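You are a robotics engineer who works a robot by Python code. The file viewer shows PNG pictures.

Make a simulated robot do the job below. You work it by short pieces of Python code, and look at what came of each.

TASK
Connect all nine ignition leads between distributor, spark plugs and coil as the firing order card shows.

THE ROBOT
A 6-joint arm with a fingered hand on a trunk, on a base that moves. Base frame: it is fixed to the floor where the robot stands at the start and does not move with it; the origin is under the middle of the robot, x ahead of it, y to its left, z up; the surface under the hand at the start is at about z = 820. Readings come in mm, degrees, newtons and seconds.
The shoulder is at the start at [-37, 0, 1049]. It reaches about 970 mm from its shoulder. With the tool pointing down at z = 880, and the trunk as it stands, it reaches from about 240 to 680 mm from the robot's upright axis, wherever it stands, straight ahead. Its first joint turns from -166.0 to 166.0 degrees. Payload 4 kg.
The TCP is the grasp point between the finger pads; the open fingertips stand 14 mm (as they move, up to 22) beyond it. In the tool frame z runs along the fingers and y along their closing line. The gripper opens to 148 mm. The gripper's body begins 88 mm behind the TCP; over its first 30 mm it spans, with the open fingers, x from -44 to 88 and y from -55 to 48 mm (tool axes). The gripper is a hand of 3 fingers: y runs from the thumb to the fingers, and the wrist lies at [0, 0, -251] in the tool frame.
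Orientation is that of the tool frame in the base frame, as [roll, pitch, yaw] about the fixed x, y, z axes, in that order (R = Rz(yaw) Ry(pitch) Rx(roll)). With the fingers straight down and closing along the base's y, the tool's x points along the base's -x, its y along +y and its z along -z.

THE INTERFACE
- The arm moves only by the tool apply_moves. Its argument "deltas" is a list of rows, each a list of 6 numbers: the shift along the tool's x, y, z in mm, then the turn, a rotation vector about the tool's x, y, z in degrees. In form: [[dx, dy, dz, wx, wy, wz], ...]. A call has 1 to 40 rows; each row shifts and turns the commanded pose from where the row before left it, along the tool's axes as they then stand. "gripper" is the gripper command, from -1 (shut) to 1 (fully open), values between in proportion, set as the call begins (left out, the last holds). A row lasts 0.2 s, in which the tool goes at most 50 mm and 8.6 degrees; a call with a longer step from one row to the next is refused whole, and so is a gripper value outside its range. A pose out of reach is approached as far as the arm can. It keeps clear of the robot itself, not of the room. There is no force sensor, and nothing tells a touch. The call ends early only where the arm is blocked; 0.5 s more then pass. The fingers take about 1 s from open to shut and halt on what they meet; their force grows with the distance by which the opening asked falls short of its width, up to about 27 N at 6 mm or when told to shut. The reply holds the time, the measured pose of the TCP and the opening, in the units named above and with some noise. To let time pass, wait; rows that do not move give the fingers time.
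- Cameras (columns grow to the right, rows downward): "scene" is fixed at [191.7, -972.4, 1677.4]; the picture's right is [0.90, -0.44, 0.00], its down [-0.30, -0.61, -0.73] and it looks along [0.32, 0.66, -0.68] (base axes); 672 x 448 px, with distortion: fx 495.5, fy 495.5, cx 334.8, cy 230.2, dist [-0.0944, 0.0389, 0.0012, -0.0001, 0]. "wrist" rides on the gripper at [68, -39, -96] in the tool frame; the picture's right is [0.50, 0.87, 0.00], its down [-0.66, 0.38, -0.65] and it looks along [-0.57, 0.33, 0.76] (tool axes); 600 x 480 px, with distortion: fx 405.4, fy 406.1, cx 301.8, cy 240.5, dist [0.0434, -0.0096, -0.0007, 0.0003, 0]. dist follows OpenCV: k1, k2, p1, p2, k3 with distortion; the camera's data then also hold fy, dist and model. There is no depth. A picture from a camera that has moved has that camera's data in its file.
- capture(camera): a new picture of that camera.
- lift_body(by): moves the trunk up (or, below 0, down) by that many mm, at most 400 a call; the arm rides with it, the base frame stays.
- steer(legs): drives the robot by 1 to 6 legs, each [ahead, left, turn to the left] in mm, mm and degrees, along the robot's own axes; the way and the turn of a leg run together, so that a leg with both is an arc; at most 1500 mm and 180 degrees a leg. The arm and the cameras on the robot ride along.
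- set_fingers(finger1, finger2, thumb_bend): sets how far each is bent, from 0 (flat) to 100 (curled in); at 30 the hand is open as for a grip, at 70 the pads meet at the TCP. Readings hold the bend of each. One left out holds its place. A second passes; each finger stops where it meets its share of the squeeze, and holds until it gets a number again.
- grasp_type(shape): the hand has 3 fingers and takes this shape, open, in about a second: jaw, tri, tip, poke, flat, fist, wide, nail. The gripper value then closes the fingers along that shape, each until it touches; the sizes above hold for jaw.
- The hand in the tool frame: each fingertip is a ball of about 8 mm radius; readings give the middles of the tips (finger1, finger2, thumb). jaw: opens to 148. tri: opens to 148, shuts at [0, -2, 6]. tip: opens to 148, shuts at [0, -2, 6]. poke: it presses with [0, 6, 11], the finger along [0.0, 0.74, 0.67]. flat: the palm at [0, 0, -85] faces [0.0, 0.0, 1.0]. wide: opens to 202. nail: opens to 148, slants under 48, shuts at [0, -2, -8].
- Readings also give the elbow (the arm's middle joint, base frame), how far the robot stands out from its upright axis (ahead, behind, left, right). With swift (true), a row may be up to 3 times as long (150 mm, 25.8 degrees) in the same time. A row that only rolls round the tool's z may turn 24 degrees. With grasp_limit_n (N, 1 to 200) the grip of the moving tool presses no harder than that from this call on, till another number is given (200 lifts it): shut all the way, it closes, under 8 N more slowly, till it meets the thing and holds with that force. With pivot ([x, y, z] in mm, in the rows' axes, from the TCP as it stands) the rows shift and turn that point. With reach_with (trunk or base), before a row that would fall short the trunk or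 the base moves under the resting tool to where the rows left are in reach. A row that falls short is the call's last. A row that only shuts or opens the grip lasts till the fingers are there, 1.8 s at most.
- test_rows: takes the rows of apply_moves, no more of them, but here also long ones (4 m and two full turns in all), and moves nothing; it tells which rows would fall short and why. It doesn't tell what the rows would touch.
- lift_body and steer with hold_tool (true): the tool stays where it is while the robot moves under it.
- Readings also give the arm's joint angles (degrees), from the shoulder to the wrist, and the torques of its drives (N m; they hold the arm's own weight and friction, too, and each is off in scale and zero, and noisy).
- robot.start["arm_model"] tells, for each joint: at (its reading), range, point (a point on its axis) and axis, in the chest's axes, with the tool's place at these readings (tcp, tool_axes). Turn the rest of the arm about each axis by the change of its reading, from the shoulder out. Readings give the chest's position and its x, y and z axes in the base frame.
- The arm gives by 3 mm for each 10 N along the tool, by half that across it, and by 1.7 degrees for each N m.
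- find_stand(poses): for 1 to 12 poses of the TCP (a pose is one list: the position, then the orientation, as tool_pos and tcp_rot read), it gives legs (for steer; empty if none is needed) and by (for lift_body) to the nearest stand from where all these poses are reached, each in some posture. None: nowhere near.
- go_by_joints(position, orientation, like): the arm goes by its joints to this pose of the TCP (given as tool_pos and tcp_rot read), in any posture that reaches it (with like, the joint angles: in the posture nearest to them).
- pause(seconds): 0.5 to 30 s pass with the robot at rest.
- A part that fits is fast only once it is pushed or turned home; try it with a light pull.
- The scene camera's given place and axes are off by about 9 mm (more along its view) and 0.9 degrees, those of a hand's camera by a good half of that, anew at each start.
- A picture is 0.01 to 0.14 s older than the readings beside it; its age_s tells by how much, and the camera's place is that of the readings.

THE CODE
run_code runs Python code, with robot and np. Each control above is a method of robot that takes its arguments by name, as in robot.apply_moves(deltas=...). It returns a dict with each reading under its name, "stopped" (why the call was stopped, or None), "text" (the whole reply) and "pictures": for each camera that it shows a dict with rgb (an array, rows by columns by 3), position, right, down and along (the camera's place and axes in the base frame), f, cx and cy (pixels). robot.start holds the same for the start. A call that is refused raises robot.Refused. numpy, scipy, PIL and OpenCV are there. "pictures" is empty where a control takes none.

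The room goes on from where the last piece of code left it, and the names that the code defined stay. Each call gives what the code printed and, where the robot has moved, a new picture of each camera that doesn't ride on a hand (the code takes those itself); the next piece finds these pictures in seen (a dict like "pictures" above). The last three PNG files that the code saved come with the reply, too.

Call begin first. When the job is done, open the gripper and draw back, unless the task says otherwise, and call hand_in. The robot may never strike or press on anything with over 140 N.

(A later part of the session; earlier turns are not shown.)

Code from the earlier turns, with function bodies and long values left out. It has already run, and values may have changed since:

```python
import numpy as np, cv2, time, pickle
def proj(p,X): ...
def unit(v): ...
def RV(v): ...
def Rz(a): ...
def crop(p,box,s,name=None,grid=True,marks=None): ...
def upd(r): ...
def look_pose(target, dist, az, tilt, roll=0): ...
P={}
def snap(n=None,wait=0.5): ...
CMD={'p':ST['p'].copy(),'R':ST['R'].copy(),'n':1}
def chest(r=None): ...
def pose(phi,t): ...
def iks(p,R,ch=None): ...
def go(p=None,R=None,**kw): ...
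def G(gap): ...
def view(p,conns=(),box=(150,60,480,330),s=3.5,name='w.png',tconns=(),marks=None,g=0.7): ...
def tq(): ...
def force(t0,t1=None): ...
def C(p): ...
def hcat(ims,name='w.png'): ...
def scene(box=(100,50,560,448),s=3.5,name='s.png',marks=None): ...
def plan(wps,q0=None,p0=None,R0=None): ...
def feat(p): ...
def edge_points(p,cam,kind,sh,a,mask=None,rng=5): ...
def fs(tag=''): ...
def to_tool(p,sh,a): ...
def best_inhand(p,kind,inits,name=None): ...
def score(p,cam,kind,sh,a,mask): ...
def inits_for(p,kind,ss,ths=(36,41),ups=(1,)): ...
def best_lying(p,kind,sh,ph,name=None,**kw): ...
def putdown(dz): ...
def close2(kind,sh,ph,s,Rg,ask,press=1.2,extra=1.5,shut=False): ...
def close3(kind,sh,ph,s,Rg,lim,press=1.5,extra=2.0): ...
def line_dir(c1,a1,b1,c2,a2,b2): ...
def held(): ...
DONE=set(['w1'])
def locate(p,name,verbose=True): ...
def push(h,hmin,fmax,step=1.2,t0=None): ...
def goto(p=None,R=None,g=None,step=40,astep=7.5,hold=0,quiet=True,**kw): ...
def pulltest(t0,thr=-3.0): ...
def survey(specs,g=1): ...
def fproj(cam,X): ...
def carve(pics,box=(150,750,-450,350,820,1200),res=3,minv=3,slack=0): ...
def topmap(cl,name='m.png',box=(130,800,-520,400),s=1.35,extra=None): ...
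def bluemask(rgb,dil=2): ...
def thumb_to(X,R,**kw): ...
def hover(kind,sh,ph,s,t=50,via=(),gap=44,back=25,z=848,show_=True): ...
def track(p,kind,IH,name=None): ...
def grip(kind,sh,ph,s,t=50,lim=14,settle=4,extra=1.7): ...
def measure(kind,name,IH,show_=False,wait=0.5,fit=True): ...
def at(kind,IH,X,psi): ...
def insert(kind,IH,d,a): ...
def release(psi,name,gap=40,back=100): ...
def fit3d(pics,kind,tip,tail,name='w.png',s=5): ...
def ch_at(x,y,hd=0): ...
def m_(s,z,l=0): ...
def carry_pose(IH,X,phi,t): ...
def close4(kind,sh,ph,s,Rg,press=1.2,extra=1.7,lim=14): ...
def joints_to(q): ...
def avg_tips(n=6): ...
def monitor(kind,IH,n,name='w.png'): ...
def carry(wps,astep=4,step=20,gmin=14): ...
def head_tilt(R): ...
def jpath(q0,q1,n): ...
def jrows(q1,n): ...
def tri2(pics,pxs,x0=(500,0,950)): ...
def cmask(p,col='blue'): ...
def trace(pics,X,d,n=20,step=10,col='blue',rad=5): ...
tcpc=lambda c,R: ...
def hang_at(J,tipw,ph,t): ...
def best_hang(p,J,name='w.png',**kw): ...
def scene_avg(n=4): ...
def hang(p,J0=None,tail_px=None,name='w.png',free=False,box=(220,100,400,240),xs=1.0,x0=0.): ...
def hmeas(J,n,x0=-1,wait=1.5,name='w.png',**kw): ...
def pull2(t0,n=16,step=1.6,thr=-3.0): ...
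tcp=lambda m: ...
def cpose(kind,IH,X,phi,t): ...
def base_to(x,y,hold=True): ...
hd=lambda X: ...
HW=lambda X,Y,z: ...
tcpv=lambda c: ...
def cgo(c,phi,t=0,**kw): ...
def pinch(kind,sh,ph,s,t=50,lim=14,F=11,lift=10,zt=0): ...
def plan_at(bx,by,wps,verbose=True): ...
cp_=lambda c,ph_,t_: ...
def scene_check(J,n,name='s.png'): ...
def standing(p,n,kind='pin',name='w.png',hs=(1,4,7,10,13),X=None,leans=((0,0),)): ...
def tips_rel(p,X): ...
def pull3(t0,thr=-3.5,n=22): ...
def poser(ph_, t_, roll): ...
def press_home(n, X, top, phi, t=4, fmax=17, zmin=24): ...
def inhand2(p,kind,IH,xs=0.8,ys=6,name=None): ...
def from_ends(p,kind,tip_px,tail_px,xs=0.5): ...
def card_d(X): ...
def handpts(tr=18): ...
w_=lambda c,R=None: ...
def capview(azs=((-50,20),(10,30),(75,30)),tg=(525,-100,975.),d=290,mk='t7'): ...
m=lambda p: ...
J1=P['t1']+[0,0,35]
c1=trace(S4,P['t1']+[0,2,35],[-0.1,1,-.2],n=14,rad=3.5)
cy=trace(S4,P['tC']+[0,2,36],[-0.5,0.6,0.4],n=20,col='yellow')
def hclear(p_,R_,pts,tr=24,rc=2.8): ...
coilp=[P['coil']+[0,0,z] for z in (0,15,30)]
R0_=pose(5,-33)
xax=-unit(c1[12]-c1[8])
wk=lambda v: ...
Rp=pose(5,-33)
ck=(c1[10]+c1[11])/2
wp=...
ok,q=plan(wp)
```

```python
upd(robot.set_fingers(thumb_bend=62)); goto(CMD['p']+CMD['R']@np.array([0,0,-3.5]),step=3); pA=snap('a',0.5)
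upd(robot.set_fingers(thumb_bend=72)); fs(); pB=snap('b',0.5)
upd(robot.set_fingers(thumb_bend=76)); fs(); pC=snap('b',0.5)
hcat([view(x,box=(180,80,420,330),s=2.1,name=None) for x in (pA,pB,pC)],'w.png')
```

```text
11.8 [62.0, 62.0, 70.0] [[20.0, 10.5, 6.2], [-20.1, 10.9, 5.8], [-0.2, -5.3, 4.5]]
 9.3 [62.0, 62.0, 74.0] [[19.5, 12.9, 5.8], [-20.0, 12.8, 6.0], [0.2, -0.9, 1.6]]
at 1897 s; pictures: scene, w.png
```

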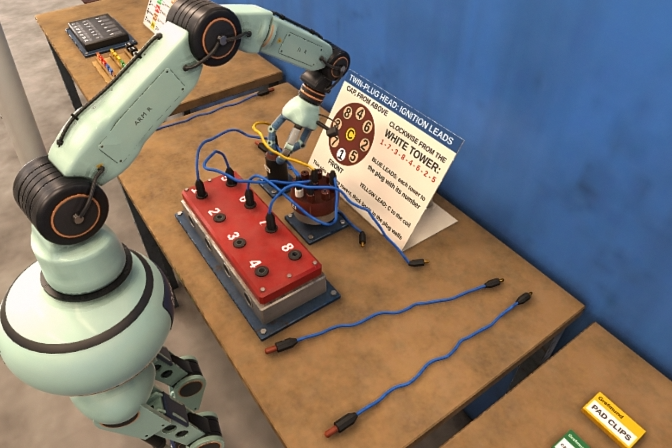

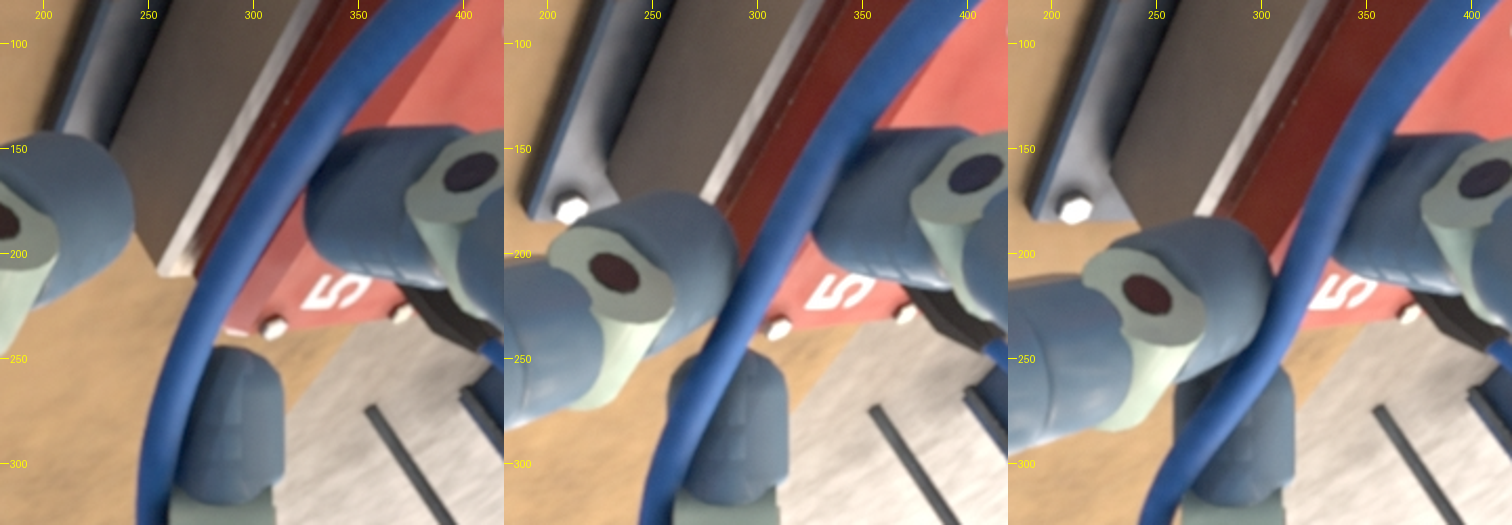

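```python
upd(robot.set_fingers(finger1=66,finger2=66)); fs(); pA=snap('a',0.5)
upd(robot.set_fingers(finger1=69,finger2=69,thumb_bend=78)); fs(); pB=snap('b',0.5)
pC=snap('b',10); fs()
hcat([view(x,box=(180,80,420,330),s=2.1,name=None) for x in (pA,pB,pC)],'w.png')
```

```text
7.1 [63.0, 64.0, 74.0] [[17.5, 10.7, 7.1], [-14.5, 9.5, 6.6], [0.2, -0.9, 1.6]]
 3.6 [64.0, 67.0, 73.0] [[14.1, 9.5, 7.5], [-10.9, 7.8, 8.2], [0.7, 0.8, -0.1]]
 3.2 [64.0, 67.0, 73.0] [[14.1, 9.5, 7.5], [-10.9, 7.8, 8.2], [0.7, 0.8, -0.1]]
at 1910 s; pictures: scene, w.png
```

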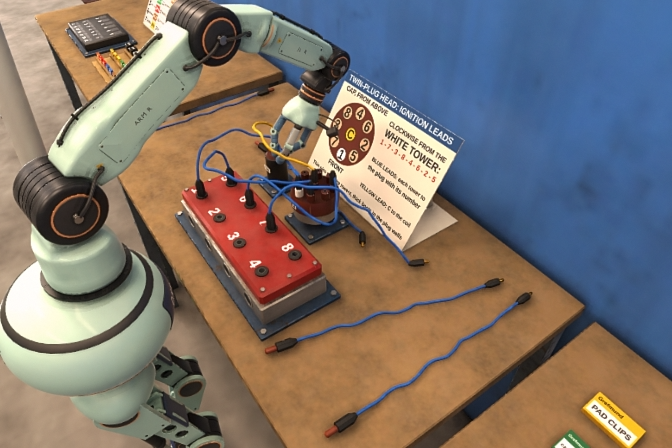

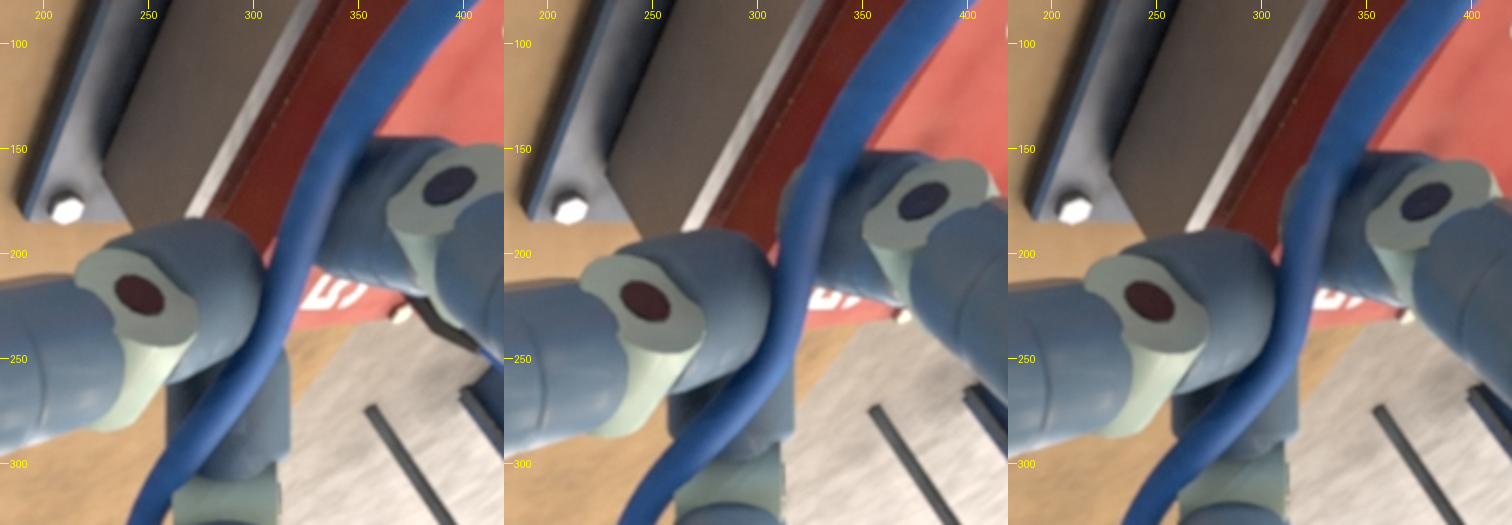

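```python
pk0=CMD['p'].copy(); Rk0=CMD['R'].copy(); out=[]
goto(CMD['p']+[-1,0,0]); t0=tq()
for k in range(1,7):
    a_=5*k; pk=J1+Rz(a_)@(pk0-J1)*(1-0.003*k)+[0,0,0.5*k]; goto(pk,Rk0,step=5,astep=2); F=force(t0); out.append(F.round(1))
    if np.linalg.norm(F)>5.5: break
print(out,CMD['p']); fs(); pB=snap('b',20); view(pB,box=(100,0,550,400),s=2,name='w2.png'); scene((180,90,400,260),5,'s.png')
```

```text
[array([ 0.3, -0.2,  0.2]), array([ 1. , -0.1,  1.1]), array([1. , 0.5, 1.9]), array([1.1, 0.1, 2.3]), array([1.7, 0.5, 2.8]), array([2.8, 0.3, 3.8])] [456.02 -35.95 985.91]
 2.0 [65.0, 67.0, 74.0] [[12.6, 9.2, 7.7], [-10.9, 7.8, 8.2], [0.7, 0.8, -0.1]]
at 1935 s; pictures: scene, w2.png, s.png
```

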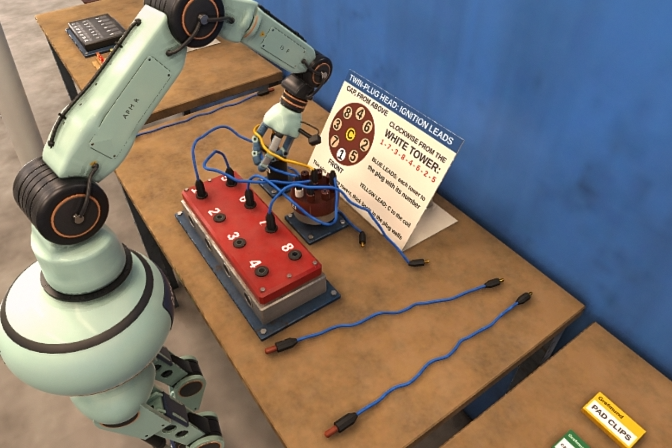

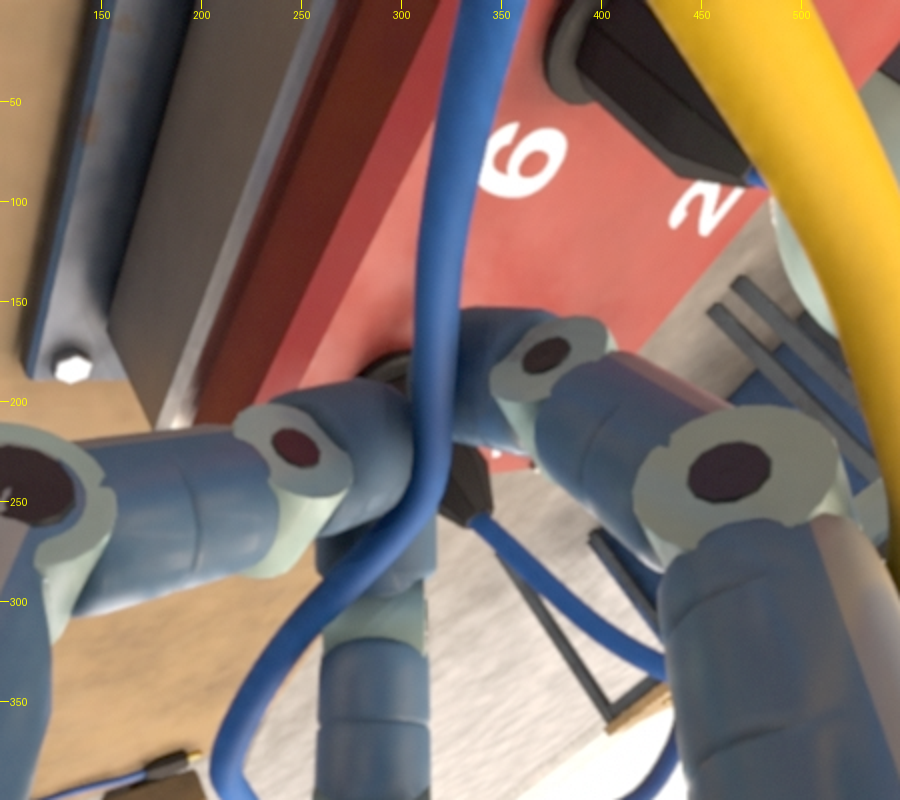

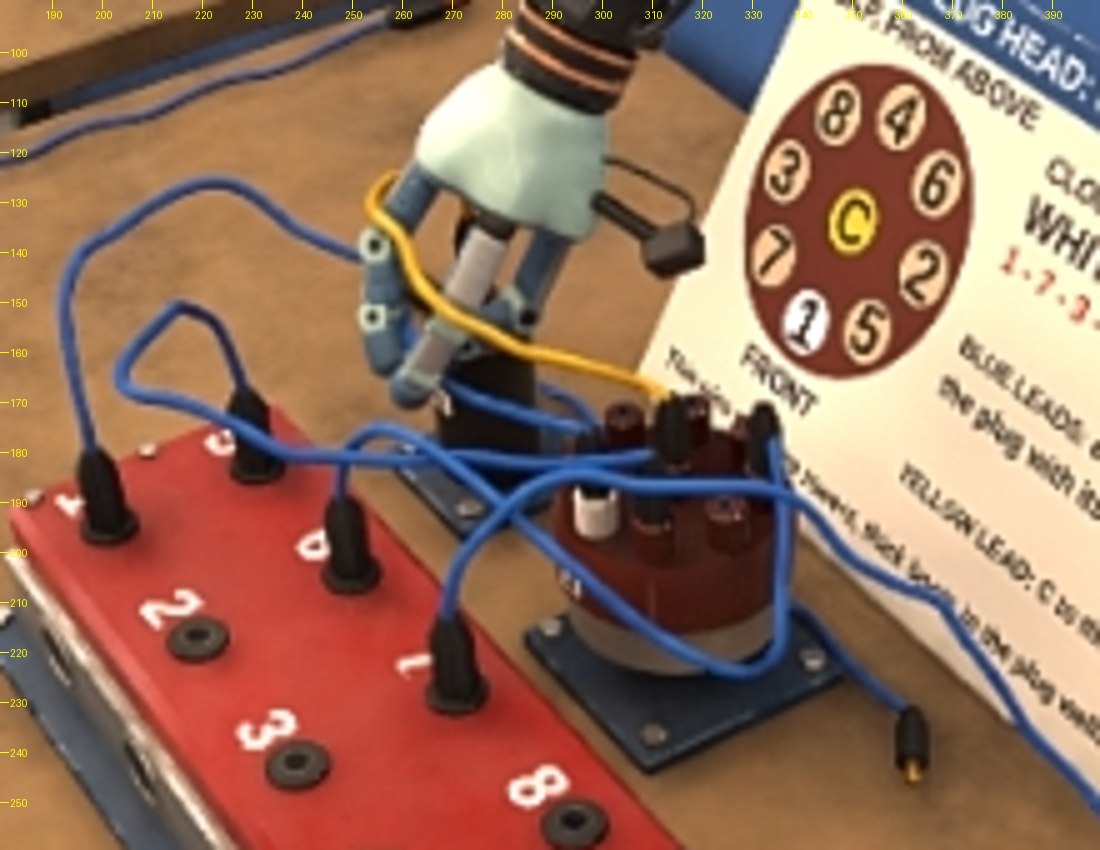

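```python
snap('b',20)
goto(g=G(36),hold=3,grasp_limit_n=200); goto(CMD['p']+[12,2,0],step=5); goto(CMD['p']-CMD['R'][:,2]*30,step=6); goto(CMD['p']-CMD['R'][:,2]*50+[25,0,0],step=12); go(CMD['p']+[0,0,80],pose(0,-10),step=20,astep=4)
S4=capview(((-40,5),(0,42),(30,15)),tg=(510,-65,978),d=300)
c1=trace(S4,P['t1']+[0,2,35],[-0.3,1,-.2],n=14,rad=3.5); print((c1-P['t7']).round(1))
```

```text
dev [  0.57   0.95 -12.91] [-0.7  -0.06  0.2 ]
[[ -7.6 -30.6  35. ]
 [ -8.  -20.3  33.8]
 [ -7.9 -10.4  31.7]
 [ -8.3  -0.2  31.9]
 [ -8.6   9.8  31.7]
 [ -9.4  19.8  31.4]
 [-10.6  29.7  31.1]
 [-12.   39.7  31.4]
 [-14.1  49.5  32. ]
 [-15.8  59.3  33.4]
 [-17.2  68.9  36.3]
 [-17.7  78.7  38.9]
 [-18.7  88.5  40.7]
 [-19.9  98.6  40.9]
 [-23.2 108.   44.5]]
at 1975 s; pictures: scene, w.png
```

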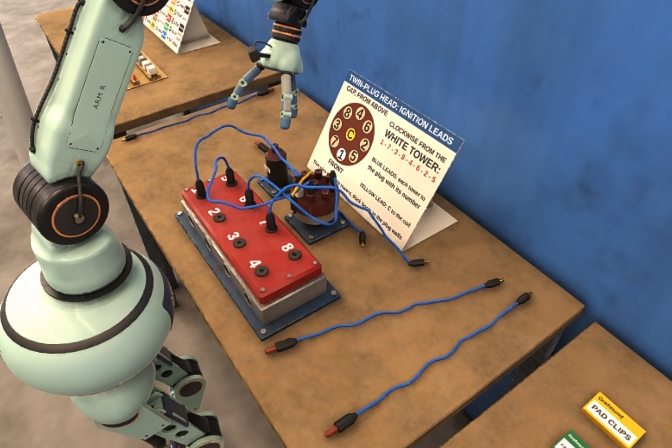

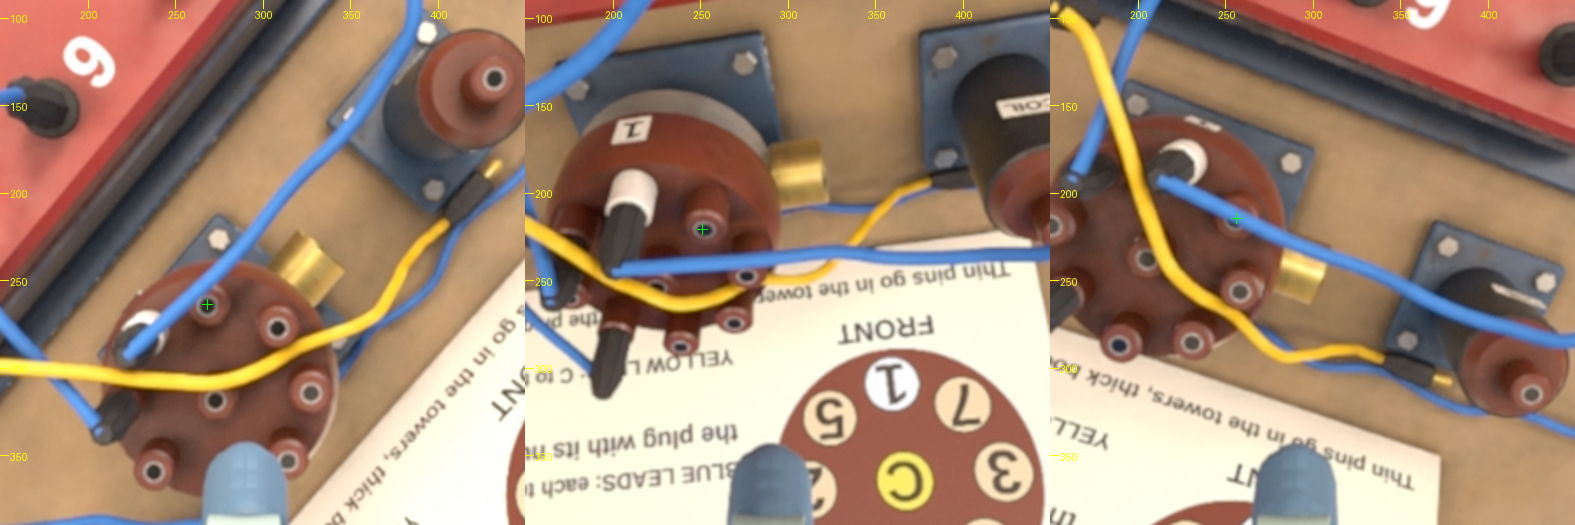

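```python
DONE.discard('coil'); DONE.discard('tC')
tg=np.array([510,-90,930.])
wp=[look_pose(tg,400,az,t_) for az,t_ in [(75,28),(10,25),(-50,22)]]
S5=[]
for w in wp: go(*w,astep=6,step=25,g=1); S5.append(snap('sv',0.6))
hcat([view(s_,box=(0,0,600,480),s=1.3,name=None) for s_ in S5[:2]],'w.png'); view(S5[2],box=(0,0,600,480),s=1.3,name='w2.png'); ps=scene_avg(); crop(ps,(180,110,400,270),5,'s.png')
```

```text
at 1984 s; pictures: scene, w.png, w2.png, s.png
```

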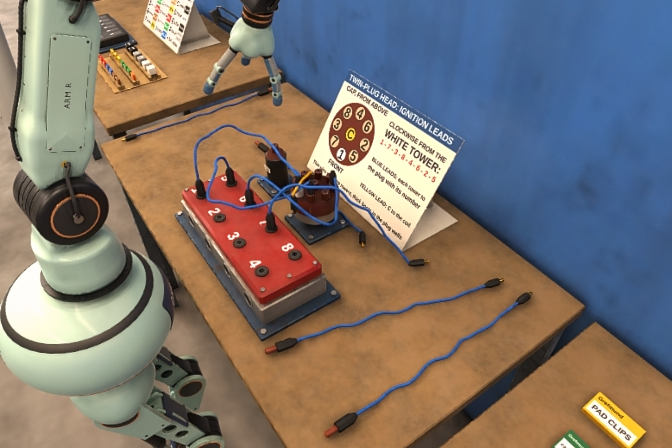

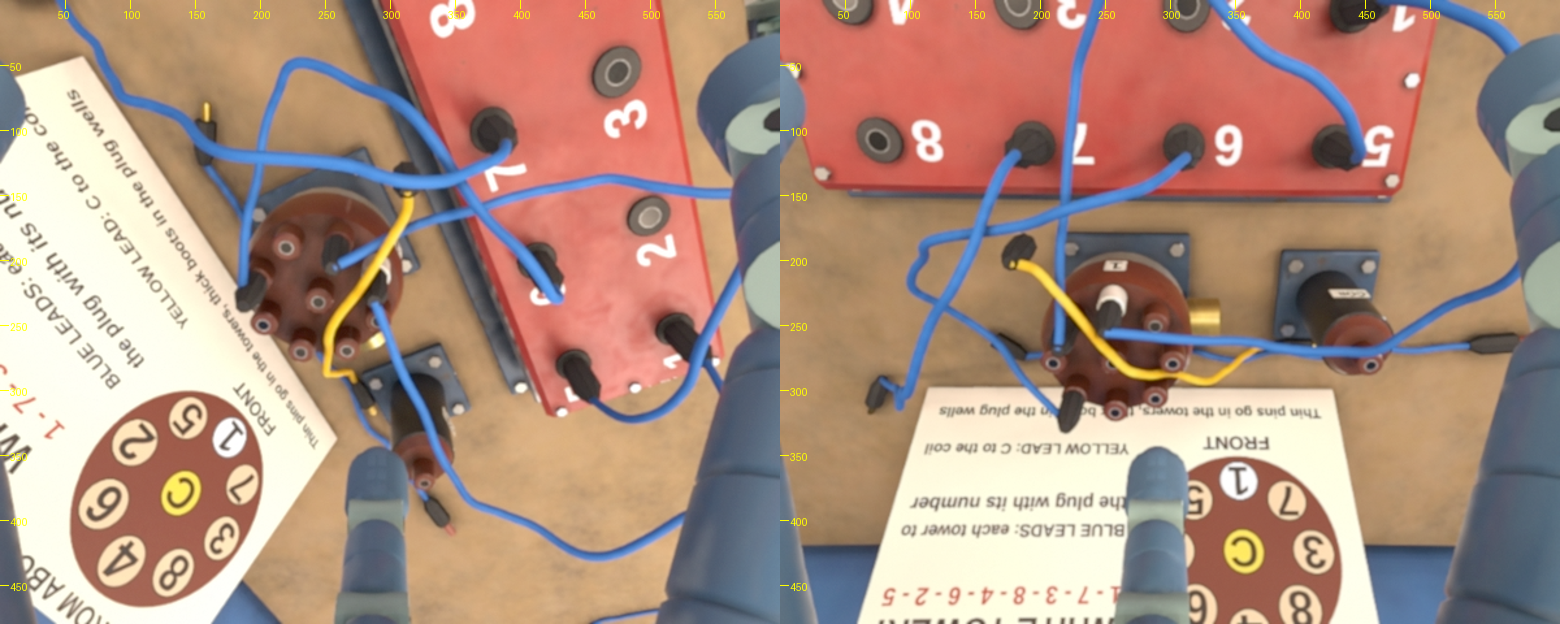

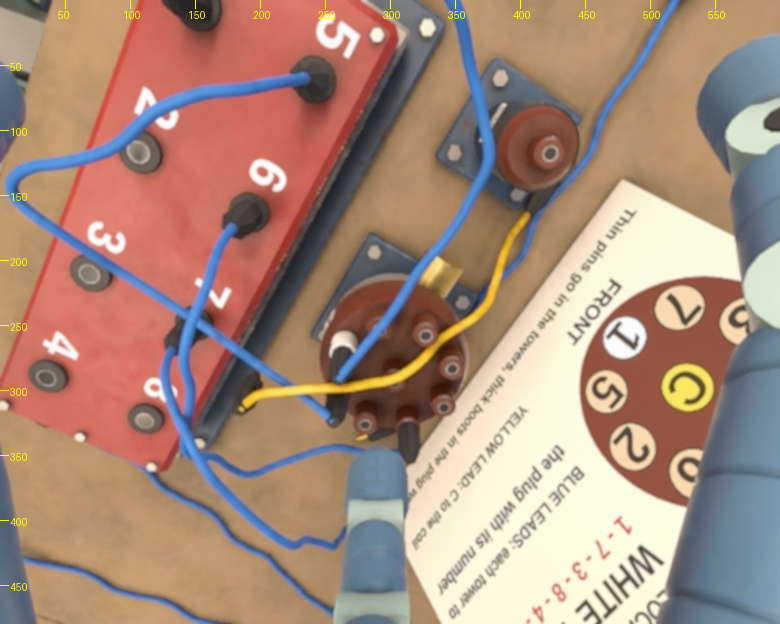

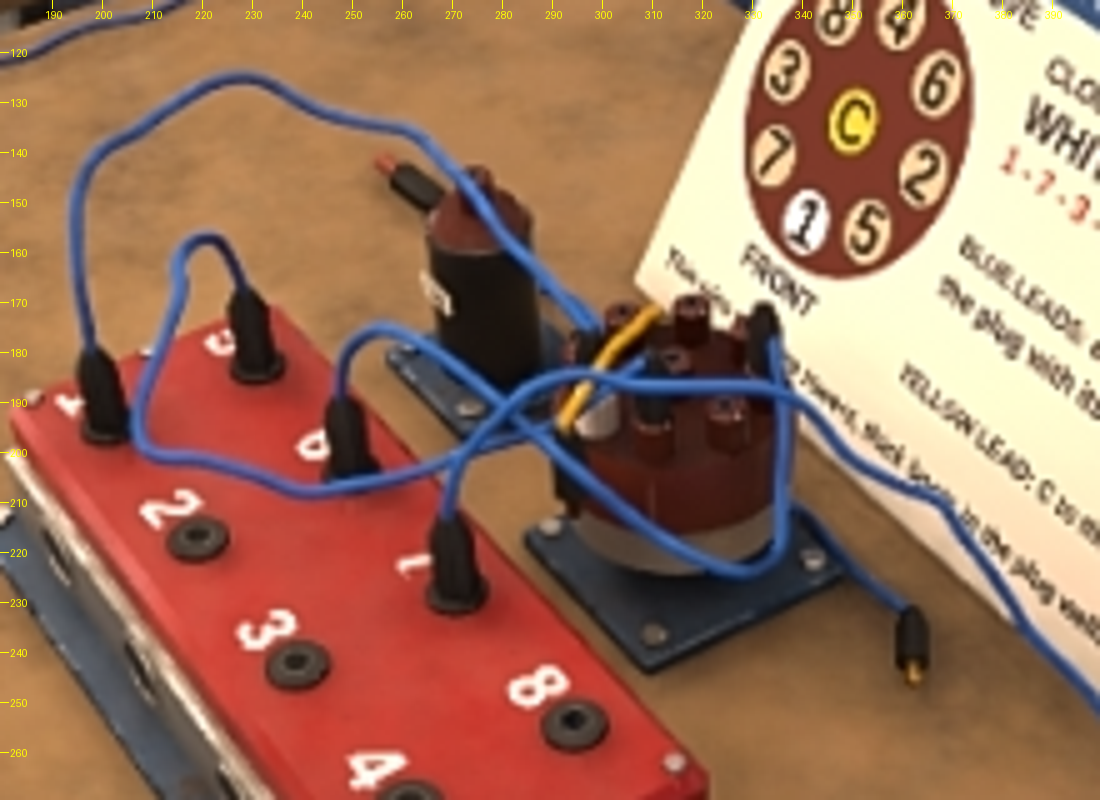

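```python
Ty,e=tri2(S5,[(314,152),(183,202),(186,313)]); print('yellow tail',Ty,e)
cy=trace(S5,Ty,[0.5,0.8,-.2],n=30,col='yellow'); print(cy[::2].round(0))
CB={}
CB['5']=trace(S5,P['t5']+[-2,0,35],[-1,0,-.3],n=44,rad=4)
CB['6']=trace(S5,P['t6']+[0,-2,35],[-.5,-1,-.3],n=44,rad=4)
CB['1']=trace(S5,P['t1']+[0,2,35],[0,1,0],n=44,rad=4)
CB['7']=trace(S5,P['w7']+[0,0,46],[0,0,1],n=20,rad=4)
CB['y']=cy
for k in '5617': print(k,[tuple(int(v) for v in x) for x in CB[k][::3]])
def showCB(pics,name='w.png',s=1.3):
    cols={'5':(255,255,0),'6':(0,255,0),'1':(255,0,255),'7':(255,128,0),'y':(255,0,0),'2':(0,255,255),'3':(255,255,255),'4':(0,0,0),'8':(128,255,128)}
    hcat([view(p,box=(0,0,600,480),s=s,name=None,marks=[tuple(proj(C(p),x))+(cols[k],) for k in CB for x in CB[k]]) for p in pics],name)
showCB(S5[:2])
```

```text
yellow tail [ 469.58 -183.96  991.64] 1.2
[[ 470. -184.  992.]
 [ 480. -168.  985.]
 [ 495. -153.  984.]
 [ 509. -138.  987.]
 [ 524. -125.  983.]
 [ 538. -111.  978.]
 [ 548.  -96.  969.]
 [ 557.  -86.  952.]
 [ 561.  -66.  943.]
 [ 569.  -48.  935.]
 [ 576.  -36.  918.]
 [ 578.  -25.  901.]
 [ 584.  -23.  881.]
 [ 586.  -18.  861.]
 [ 589.  -12.  842.]
 [ 593.  -10.  822.]]
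5 [(522, -155, 992)]
6 [(585, -147, 992)]
1 [(506, -124, 992), (505, -94, 990), (503, -63, 990), (497, -34, 991), (494, -5, 1001), (488, 24, 1003), (469, 48, 1011), (443, 62, 1019), (420, 73, 1035)]
7 [(411, -192, 973), (421, -194, 1001), (444, -197, 1022), (471, -206, 1034), (498, -220, 1029), (527, -229, 1025), (554, -239, 1016)]
at 1984 s; pictures: w.png
```

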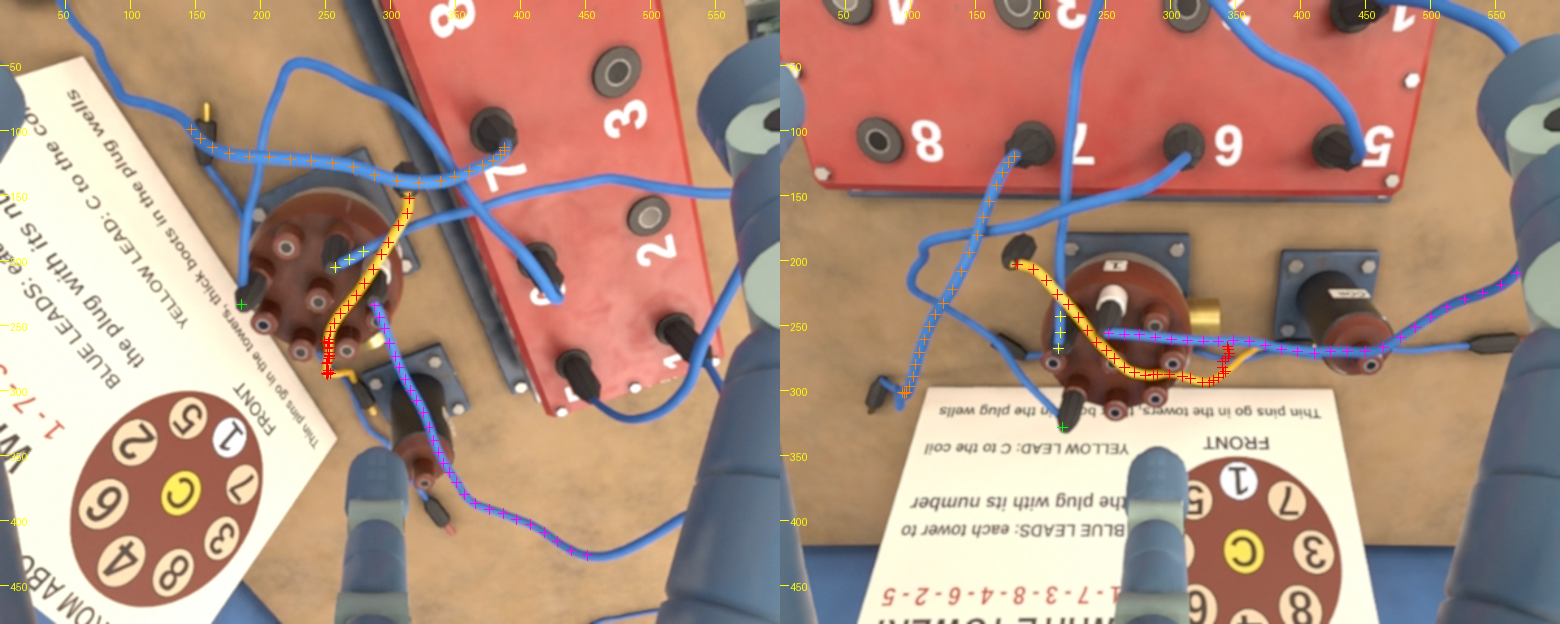

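```python
ck=cy[11].copy(); print(ck, cy[13]-cy[9])
Rp=pose(145,0); 
wp=[(np.array([520,-90,1190.]),pose(220,0)),(wk([0,-5,120]),Rp),(wk([0,-5,25]),Rp),(wk([0,-5,1]),Rp)]
ok,q=plan(wp); pins=[P[k]+[0,0,z] for k in ('t1','t5','t6') for z in (10,20,28)]
print([(round(hclear(*x,pins,23,8.5)),round(hclear(*x,CB['1'],23)),round(hclear(*x,CB['7'],23)),round(hclear(*x,[P[k]-[0,0,6] for k in ('t7','t3','t8','tC','t4')],23,7))) for x in wp])
if ok:
    go(*wp[0],g=G(30),astep=7,step=25,grasp_limit_n=200); go(*wp[1],astep=7,step=20); go(*wp[2],step=12); pA=snap('a',0.5)
    view(pA,box=(150,30,450,330),s=2.6,name='w.png',marks=[tuple(proj(C(pA),x)) for x in cy[7:16]])
```

```text
[ 544.38 -104.04  973.88] [ 20.4  29.3 -18.6]
path: margin 39 jump 4 min|q5| 72 end [-16.  13.   0.  90.  -1.  72. -24.]
path: margin 44 jump 5 min|q5| 60 end [-13.  21.   0.  95.  -1.  60.  49.]
path: margin 47 jump 4 min|q5| 47 end [-13.  29.   0. 100.  -1.  47.  49.]
path: margin 46 jump 2 min|q5| 44 end [-13.  31.   0. 101.  -1.  44.  49.]
[(182, 180, 170, 216), (90, 87, 102, 120), (13, 7, 55, 26), (3, -5, 52, 4)]
at 1991 s; pictures: scene, w.png
```

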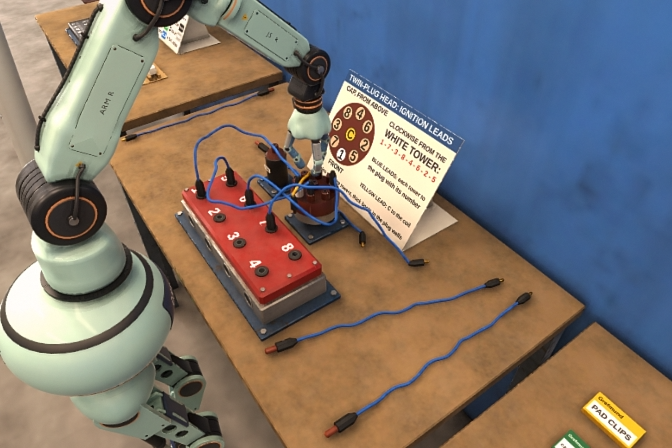

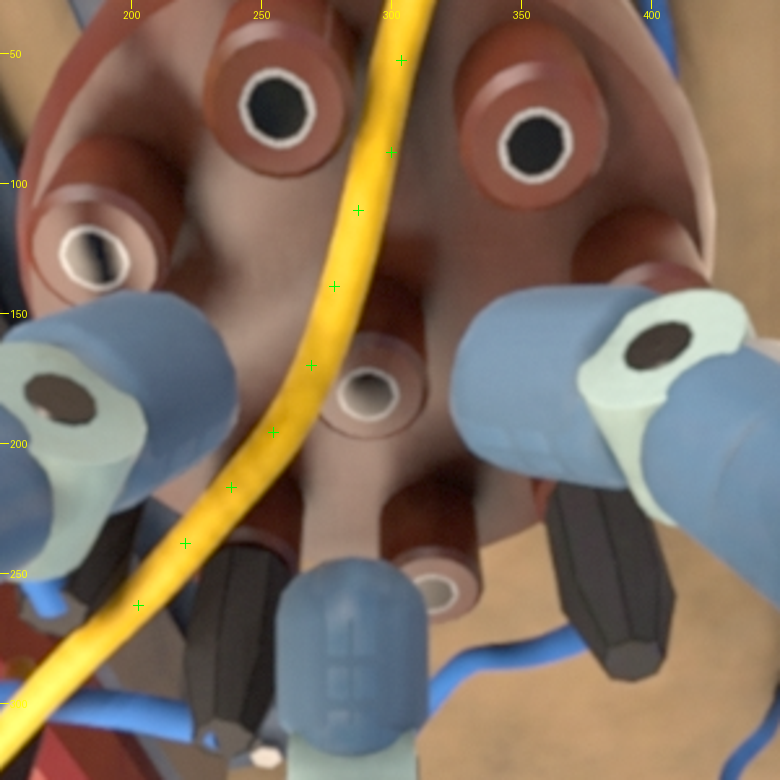

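```python
goto(wk([0,-4,-0.5]),g=G(22),step=5,hold=1); goto(g=-1,hold=4,grasp_limit_n=12); fs(); pA=snap('a',0.5)
goto(CMD['p']+[0,0,1]); t0=tq(); out=[]
for i in range(5):
    goto(CMD['p']+[0,0,8],step=4); F=force(t0); out.append(F.round(1))
    if np.linalg.norm(F)>4.5: break
print(out); fs(); pB=snap('b',0.5)
hcat([view(x,box=(100,0,500,400),s=1.9,name=None) for x in (pA,pB)],'w.png'); ps=scene_avg(); crop(ps,(180,110,400,270),5,'s.png')
```

```text
0.0 [67.0, 69.0, 70.0] [[8.9, 5.7, 7.8], [-8.4, 5.3, 6.9], [-0.2, -9.2, 8.0]]
[array([-0.4, -0.5,  0.1]), array([-0. , -0.3, -0.2]), array([-0.5, -0.5,  1. ]), array([-0.2,  0.1, -1.1]), array([-0.5, -0.6, -0.1])]
 0.0 [68.0, 70.0, 70.0] [[8.1, 5.4, 8.4], [-7.5, 5.4, 6.0], [0.1, -7.9, 8.1]]
at 2000 s; pictures: scene, w.png, s.png
```

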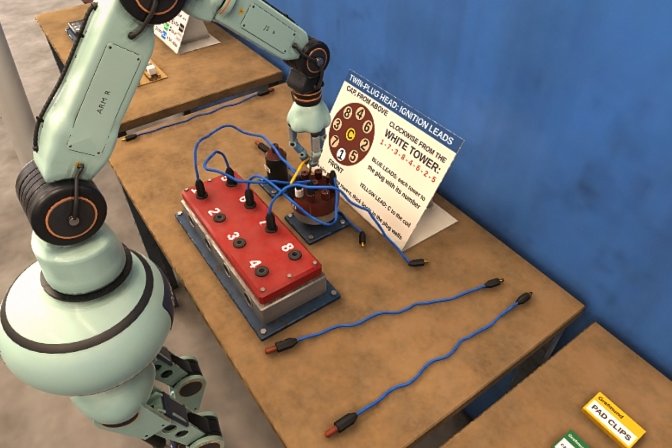

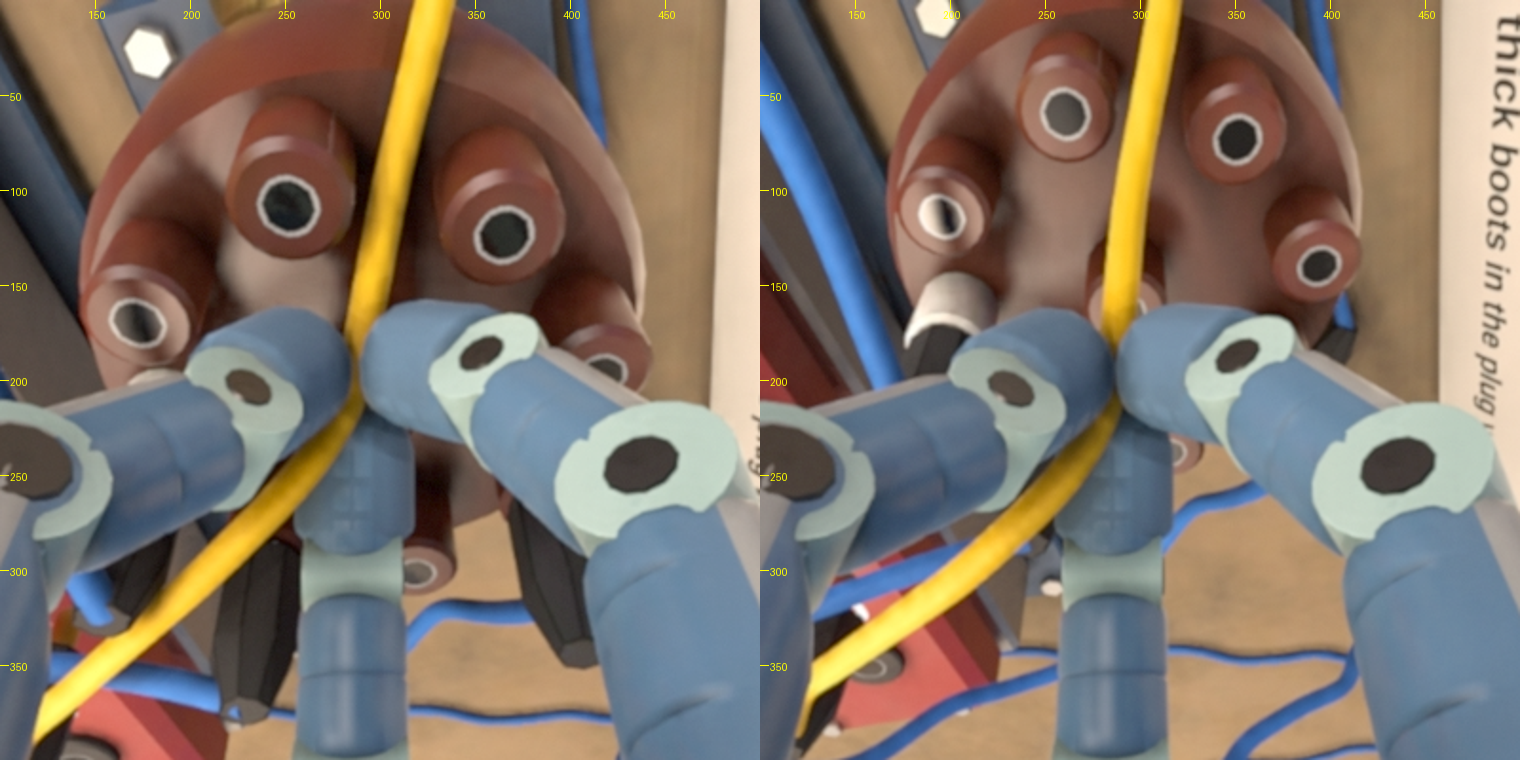

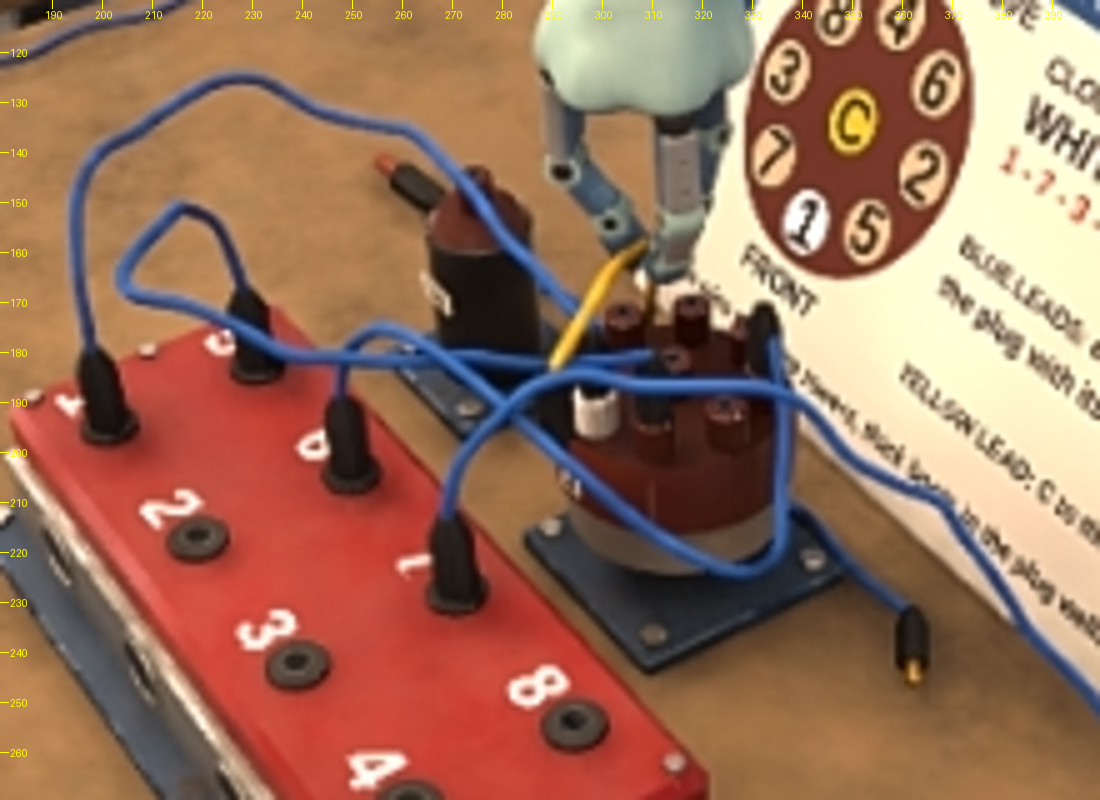

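```python
goto(g=-1,hold=2,grasp_limit_n=18); out=[]
for i in range(4):
    t0=tq(); goto(CMD['p']+[2,2,15],step=5); out.append(force(t0).round(1))
print(out); goto(CMD['p']+[5,10,110],step=8); fs(); pB=snap('b',1.0)
view(pB,box=(0,0,600,480),s=1.5,name='w.png'); ps=scene_avg(); crop(ps,(180,40,400,240),5,'s.png'); print(CMD['p'])
```

```text
[array([0. , 0.2, 0.4]), array([ 0.4,  0.1, -1.7]), array([-0.7,  0. ,  1.6]), array([ 0.1, -0.4, -0.5])]
 0.0 [68.0, 70.0, 70.0] [[8.1, 5.4, 8.4], [-7.5, 5.4, 6.0], [0.6, -8.1, 7.2]]
[ 560.66  -88.33 1184.38]
at 2010 s; pictures: scene, w.png, s.png
```

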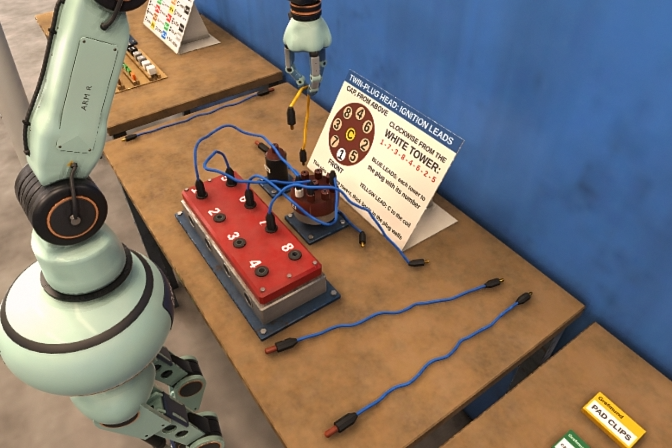

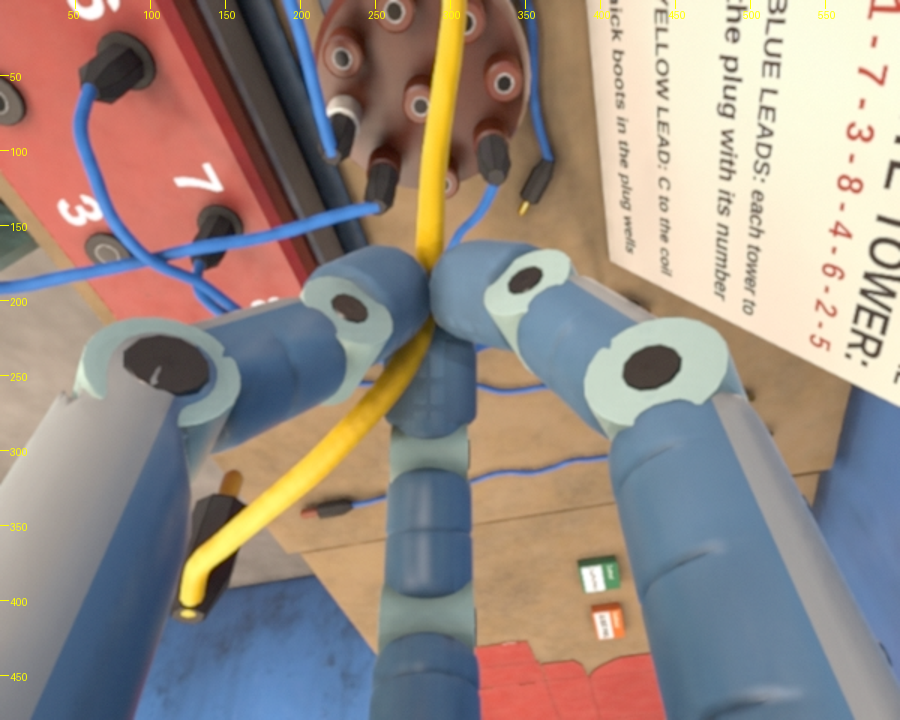

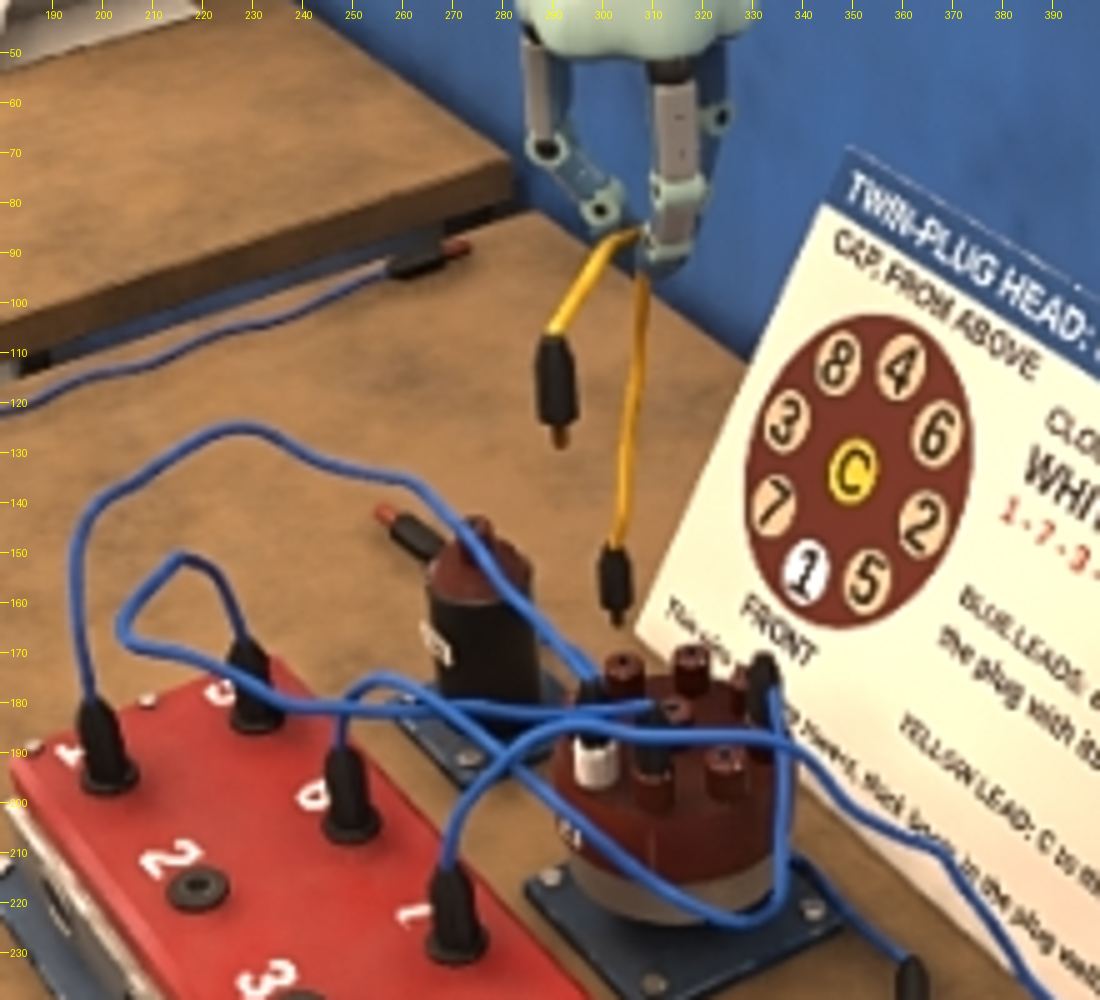

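```python
go(CMD['p']+[0,0,70],step=10)
base_to(-15,130,hold=False); print(CMD['p'])
wp=[(np.array([440,370,1180.]),pose(100,0)),(np.array([440,380,1075.]),pose(100,0)),(np.array([410,380,1000.]),pose(100,0)),(np.array([365,380,920.]),pose(100,0)),(np.array([330,380,860.]),pose(100,0))]
ok,q=plan(wp)
if ok:
    for w in wp[:2]: go(*w,step=12,astep=3)
    pB=snap('b',1.5); view(pB,box=(0,0,600,480),s=1.3,name='w.png'); scene((100,40,340,220),4.5,'s.png')
```

```text
base [-13.6, 124.9, -0.1] None gap 0.0
[ 491.81  256.62 1257.14]
path: margin 31 jump 7 min|q5| 73 end [-29.  19.   0.  84.  -2.  73. 110.]
path: margin 46 jump 4 min|q5| 58 end [-30.  25.   0.  93.  -3.  58. 111.]
path: margin 44 jump 4 min|q5| 46 end [-31.  27.   0. 103.  -3.  46. 113.]
path: margin 34 jump 5 min|q5| 32 end [-34.  32.   0. 113.  -5.  32. 117.]
path: margin 29 jump 5 min|q5| 21 end [-36.  38.   0. 118.  -7.  21. 122.]
at 2023 s; pictures: scene, w.png, s.png
```

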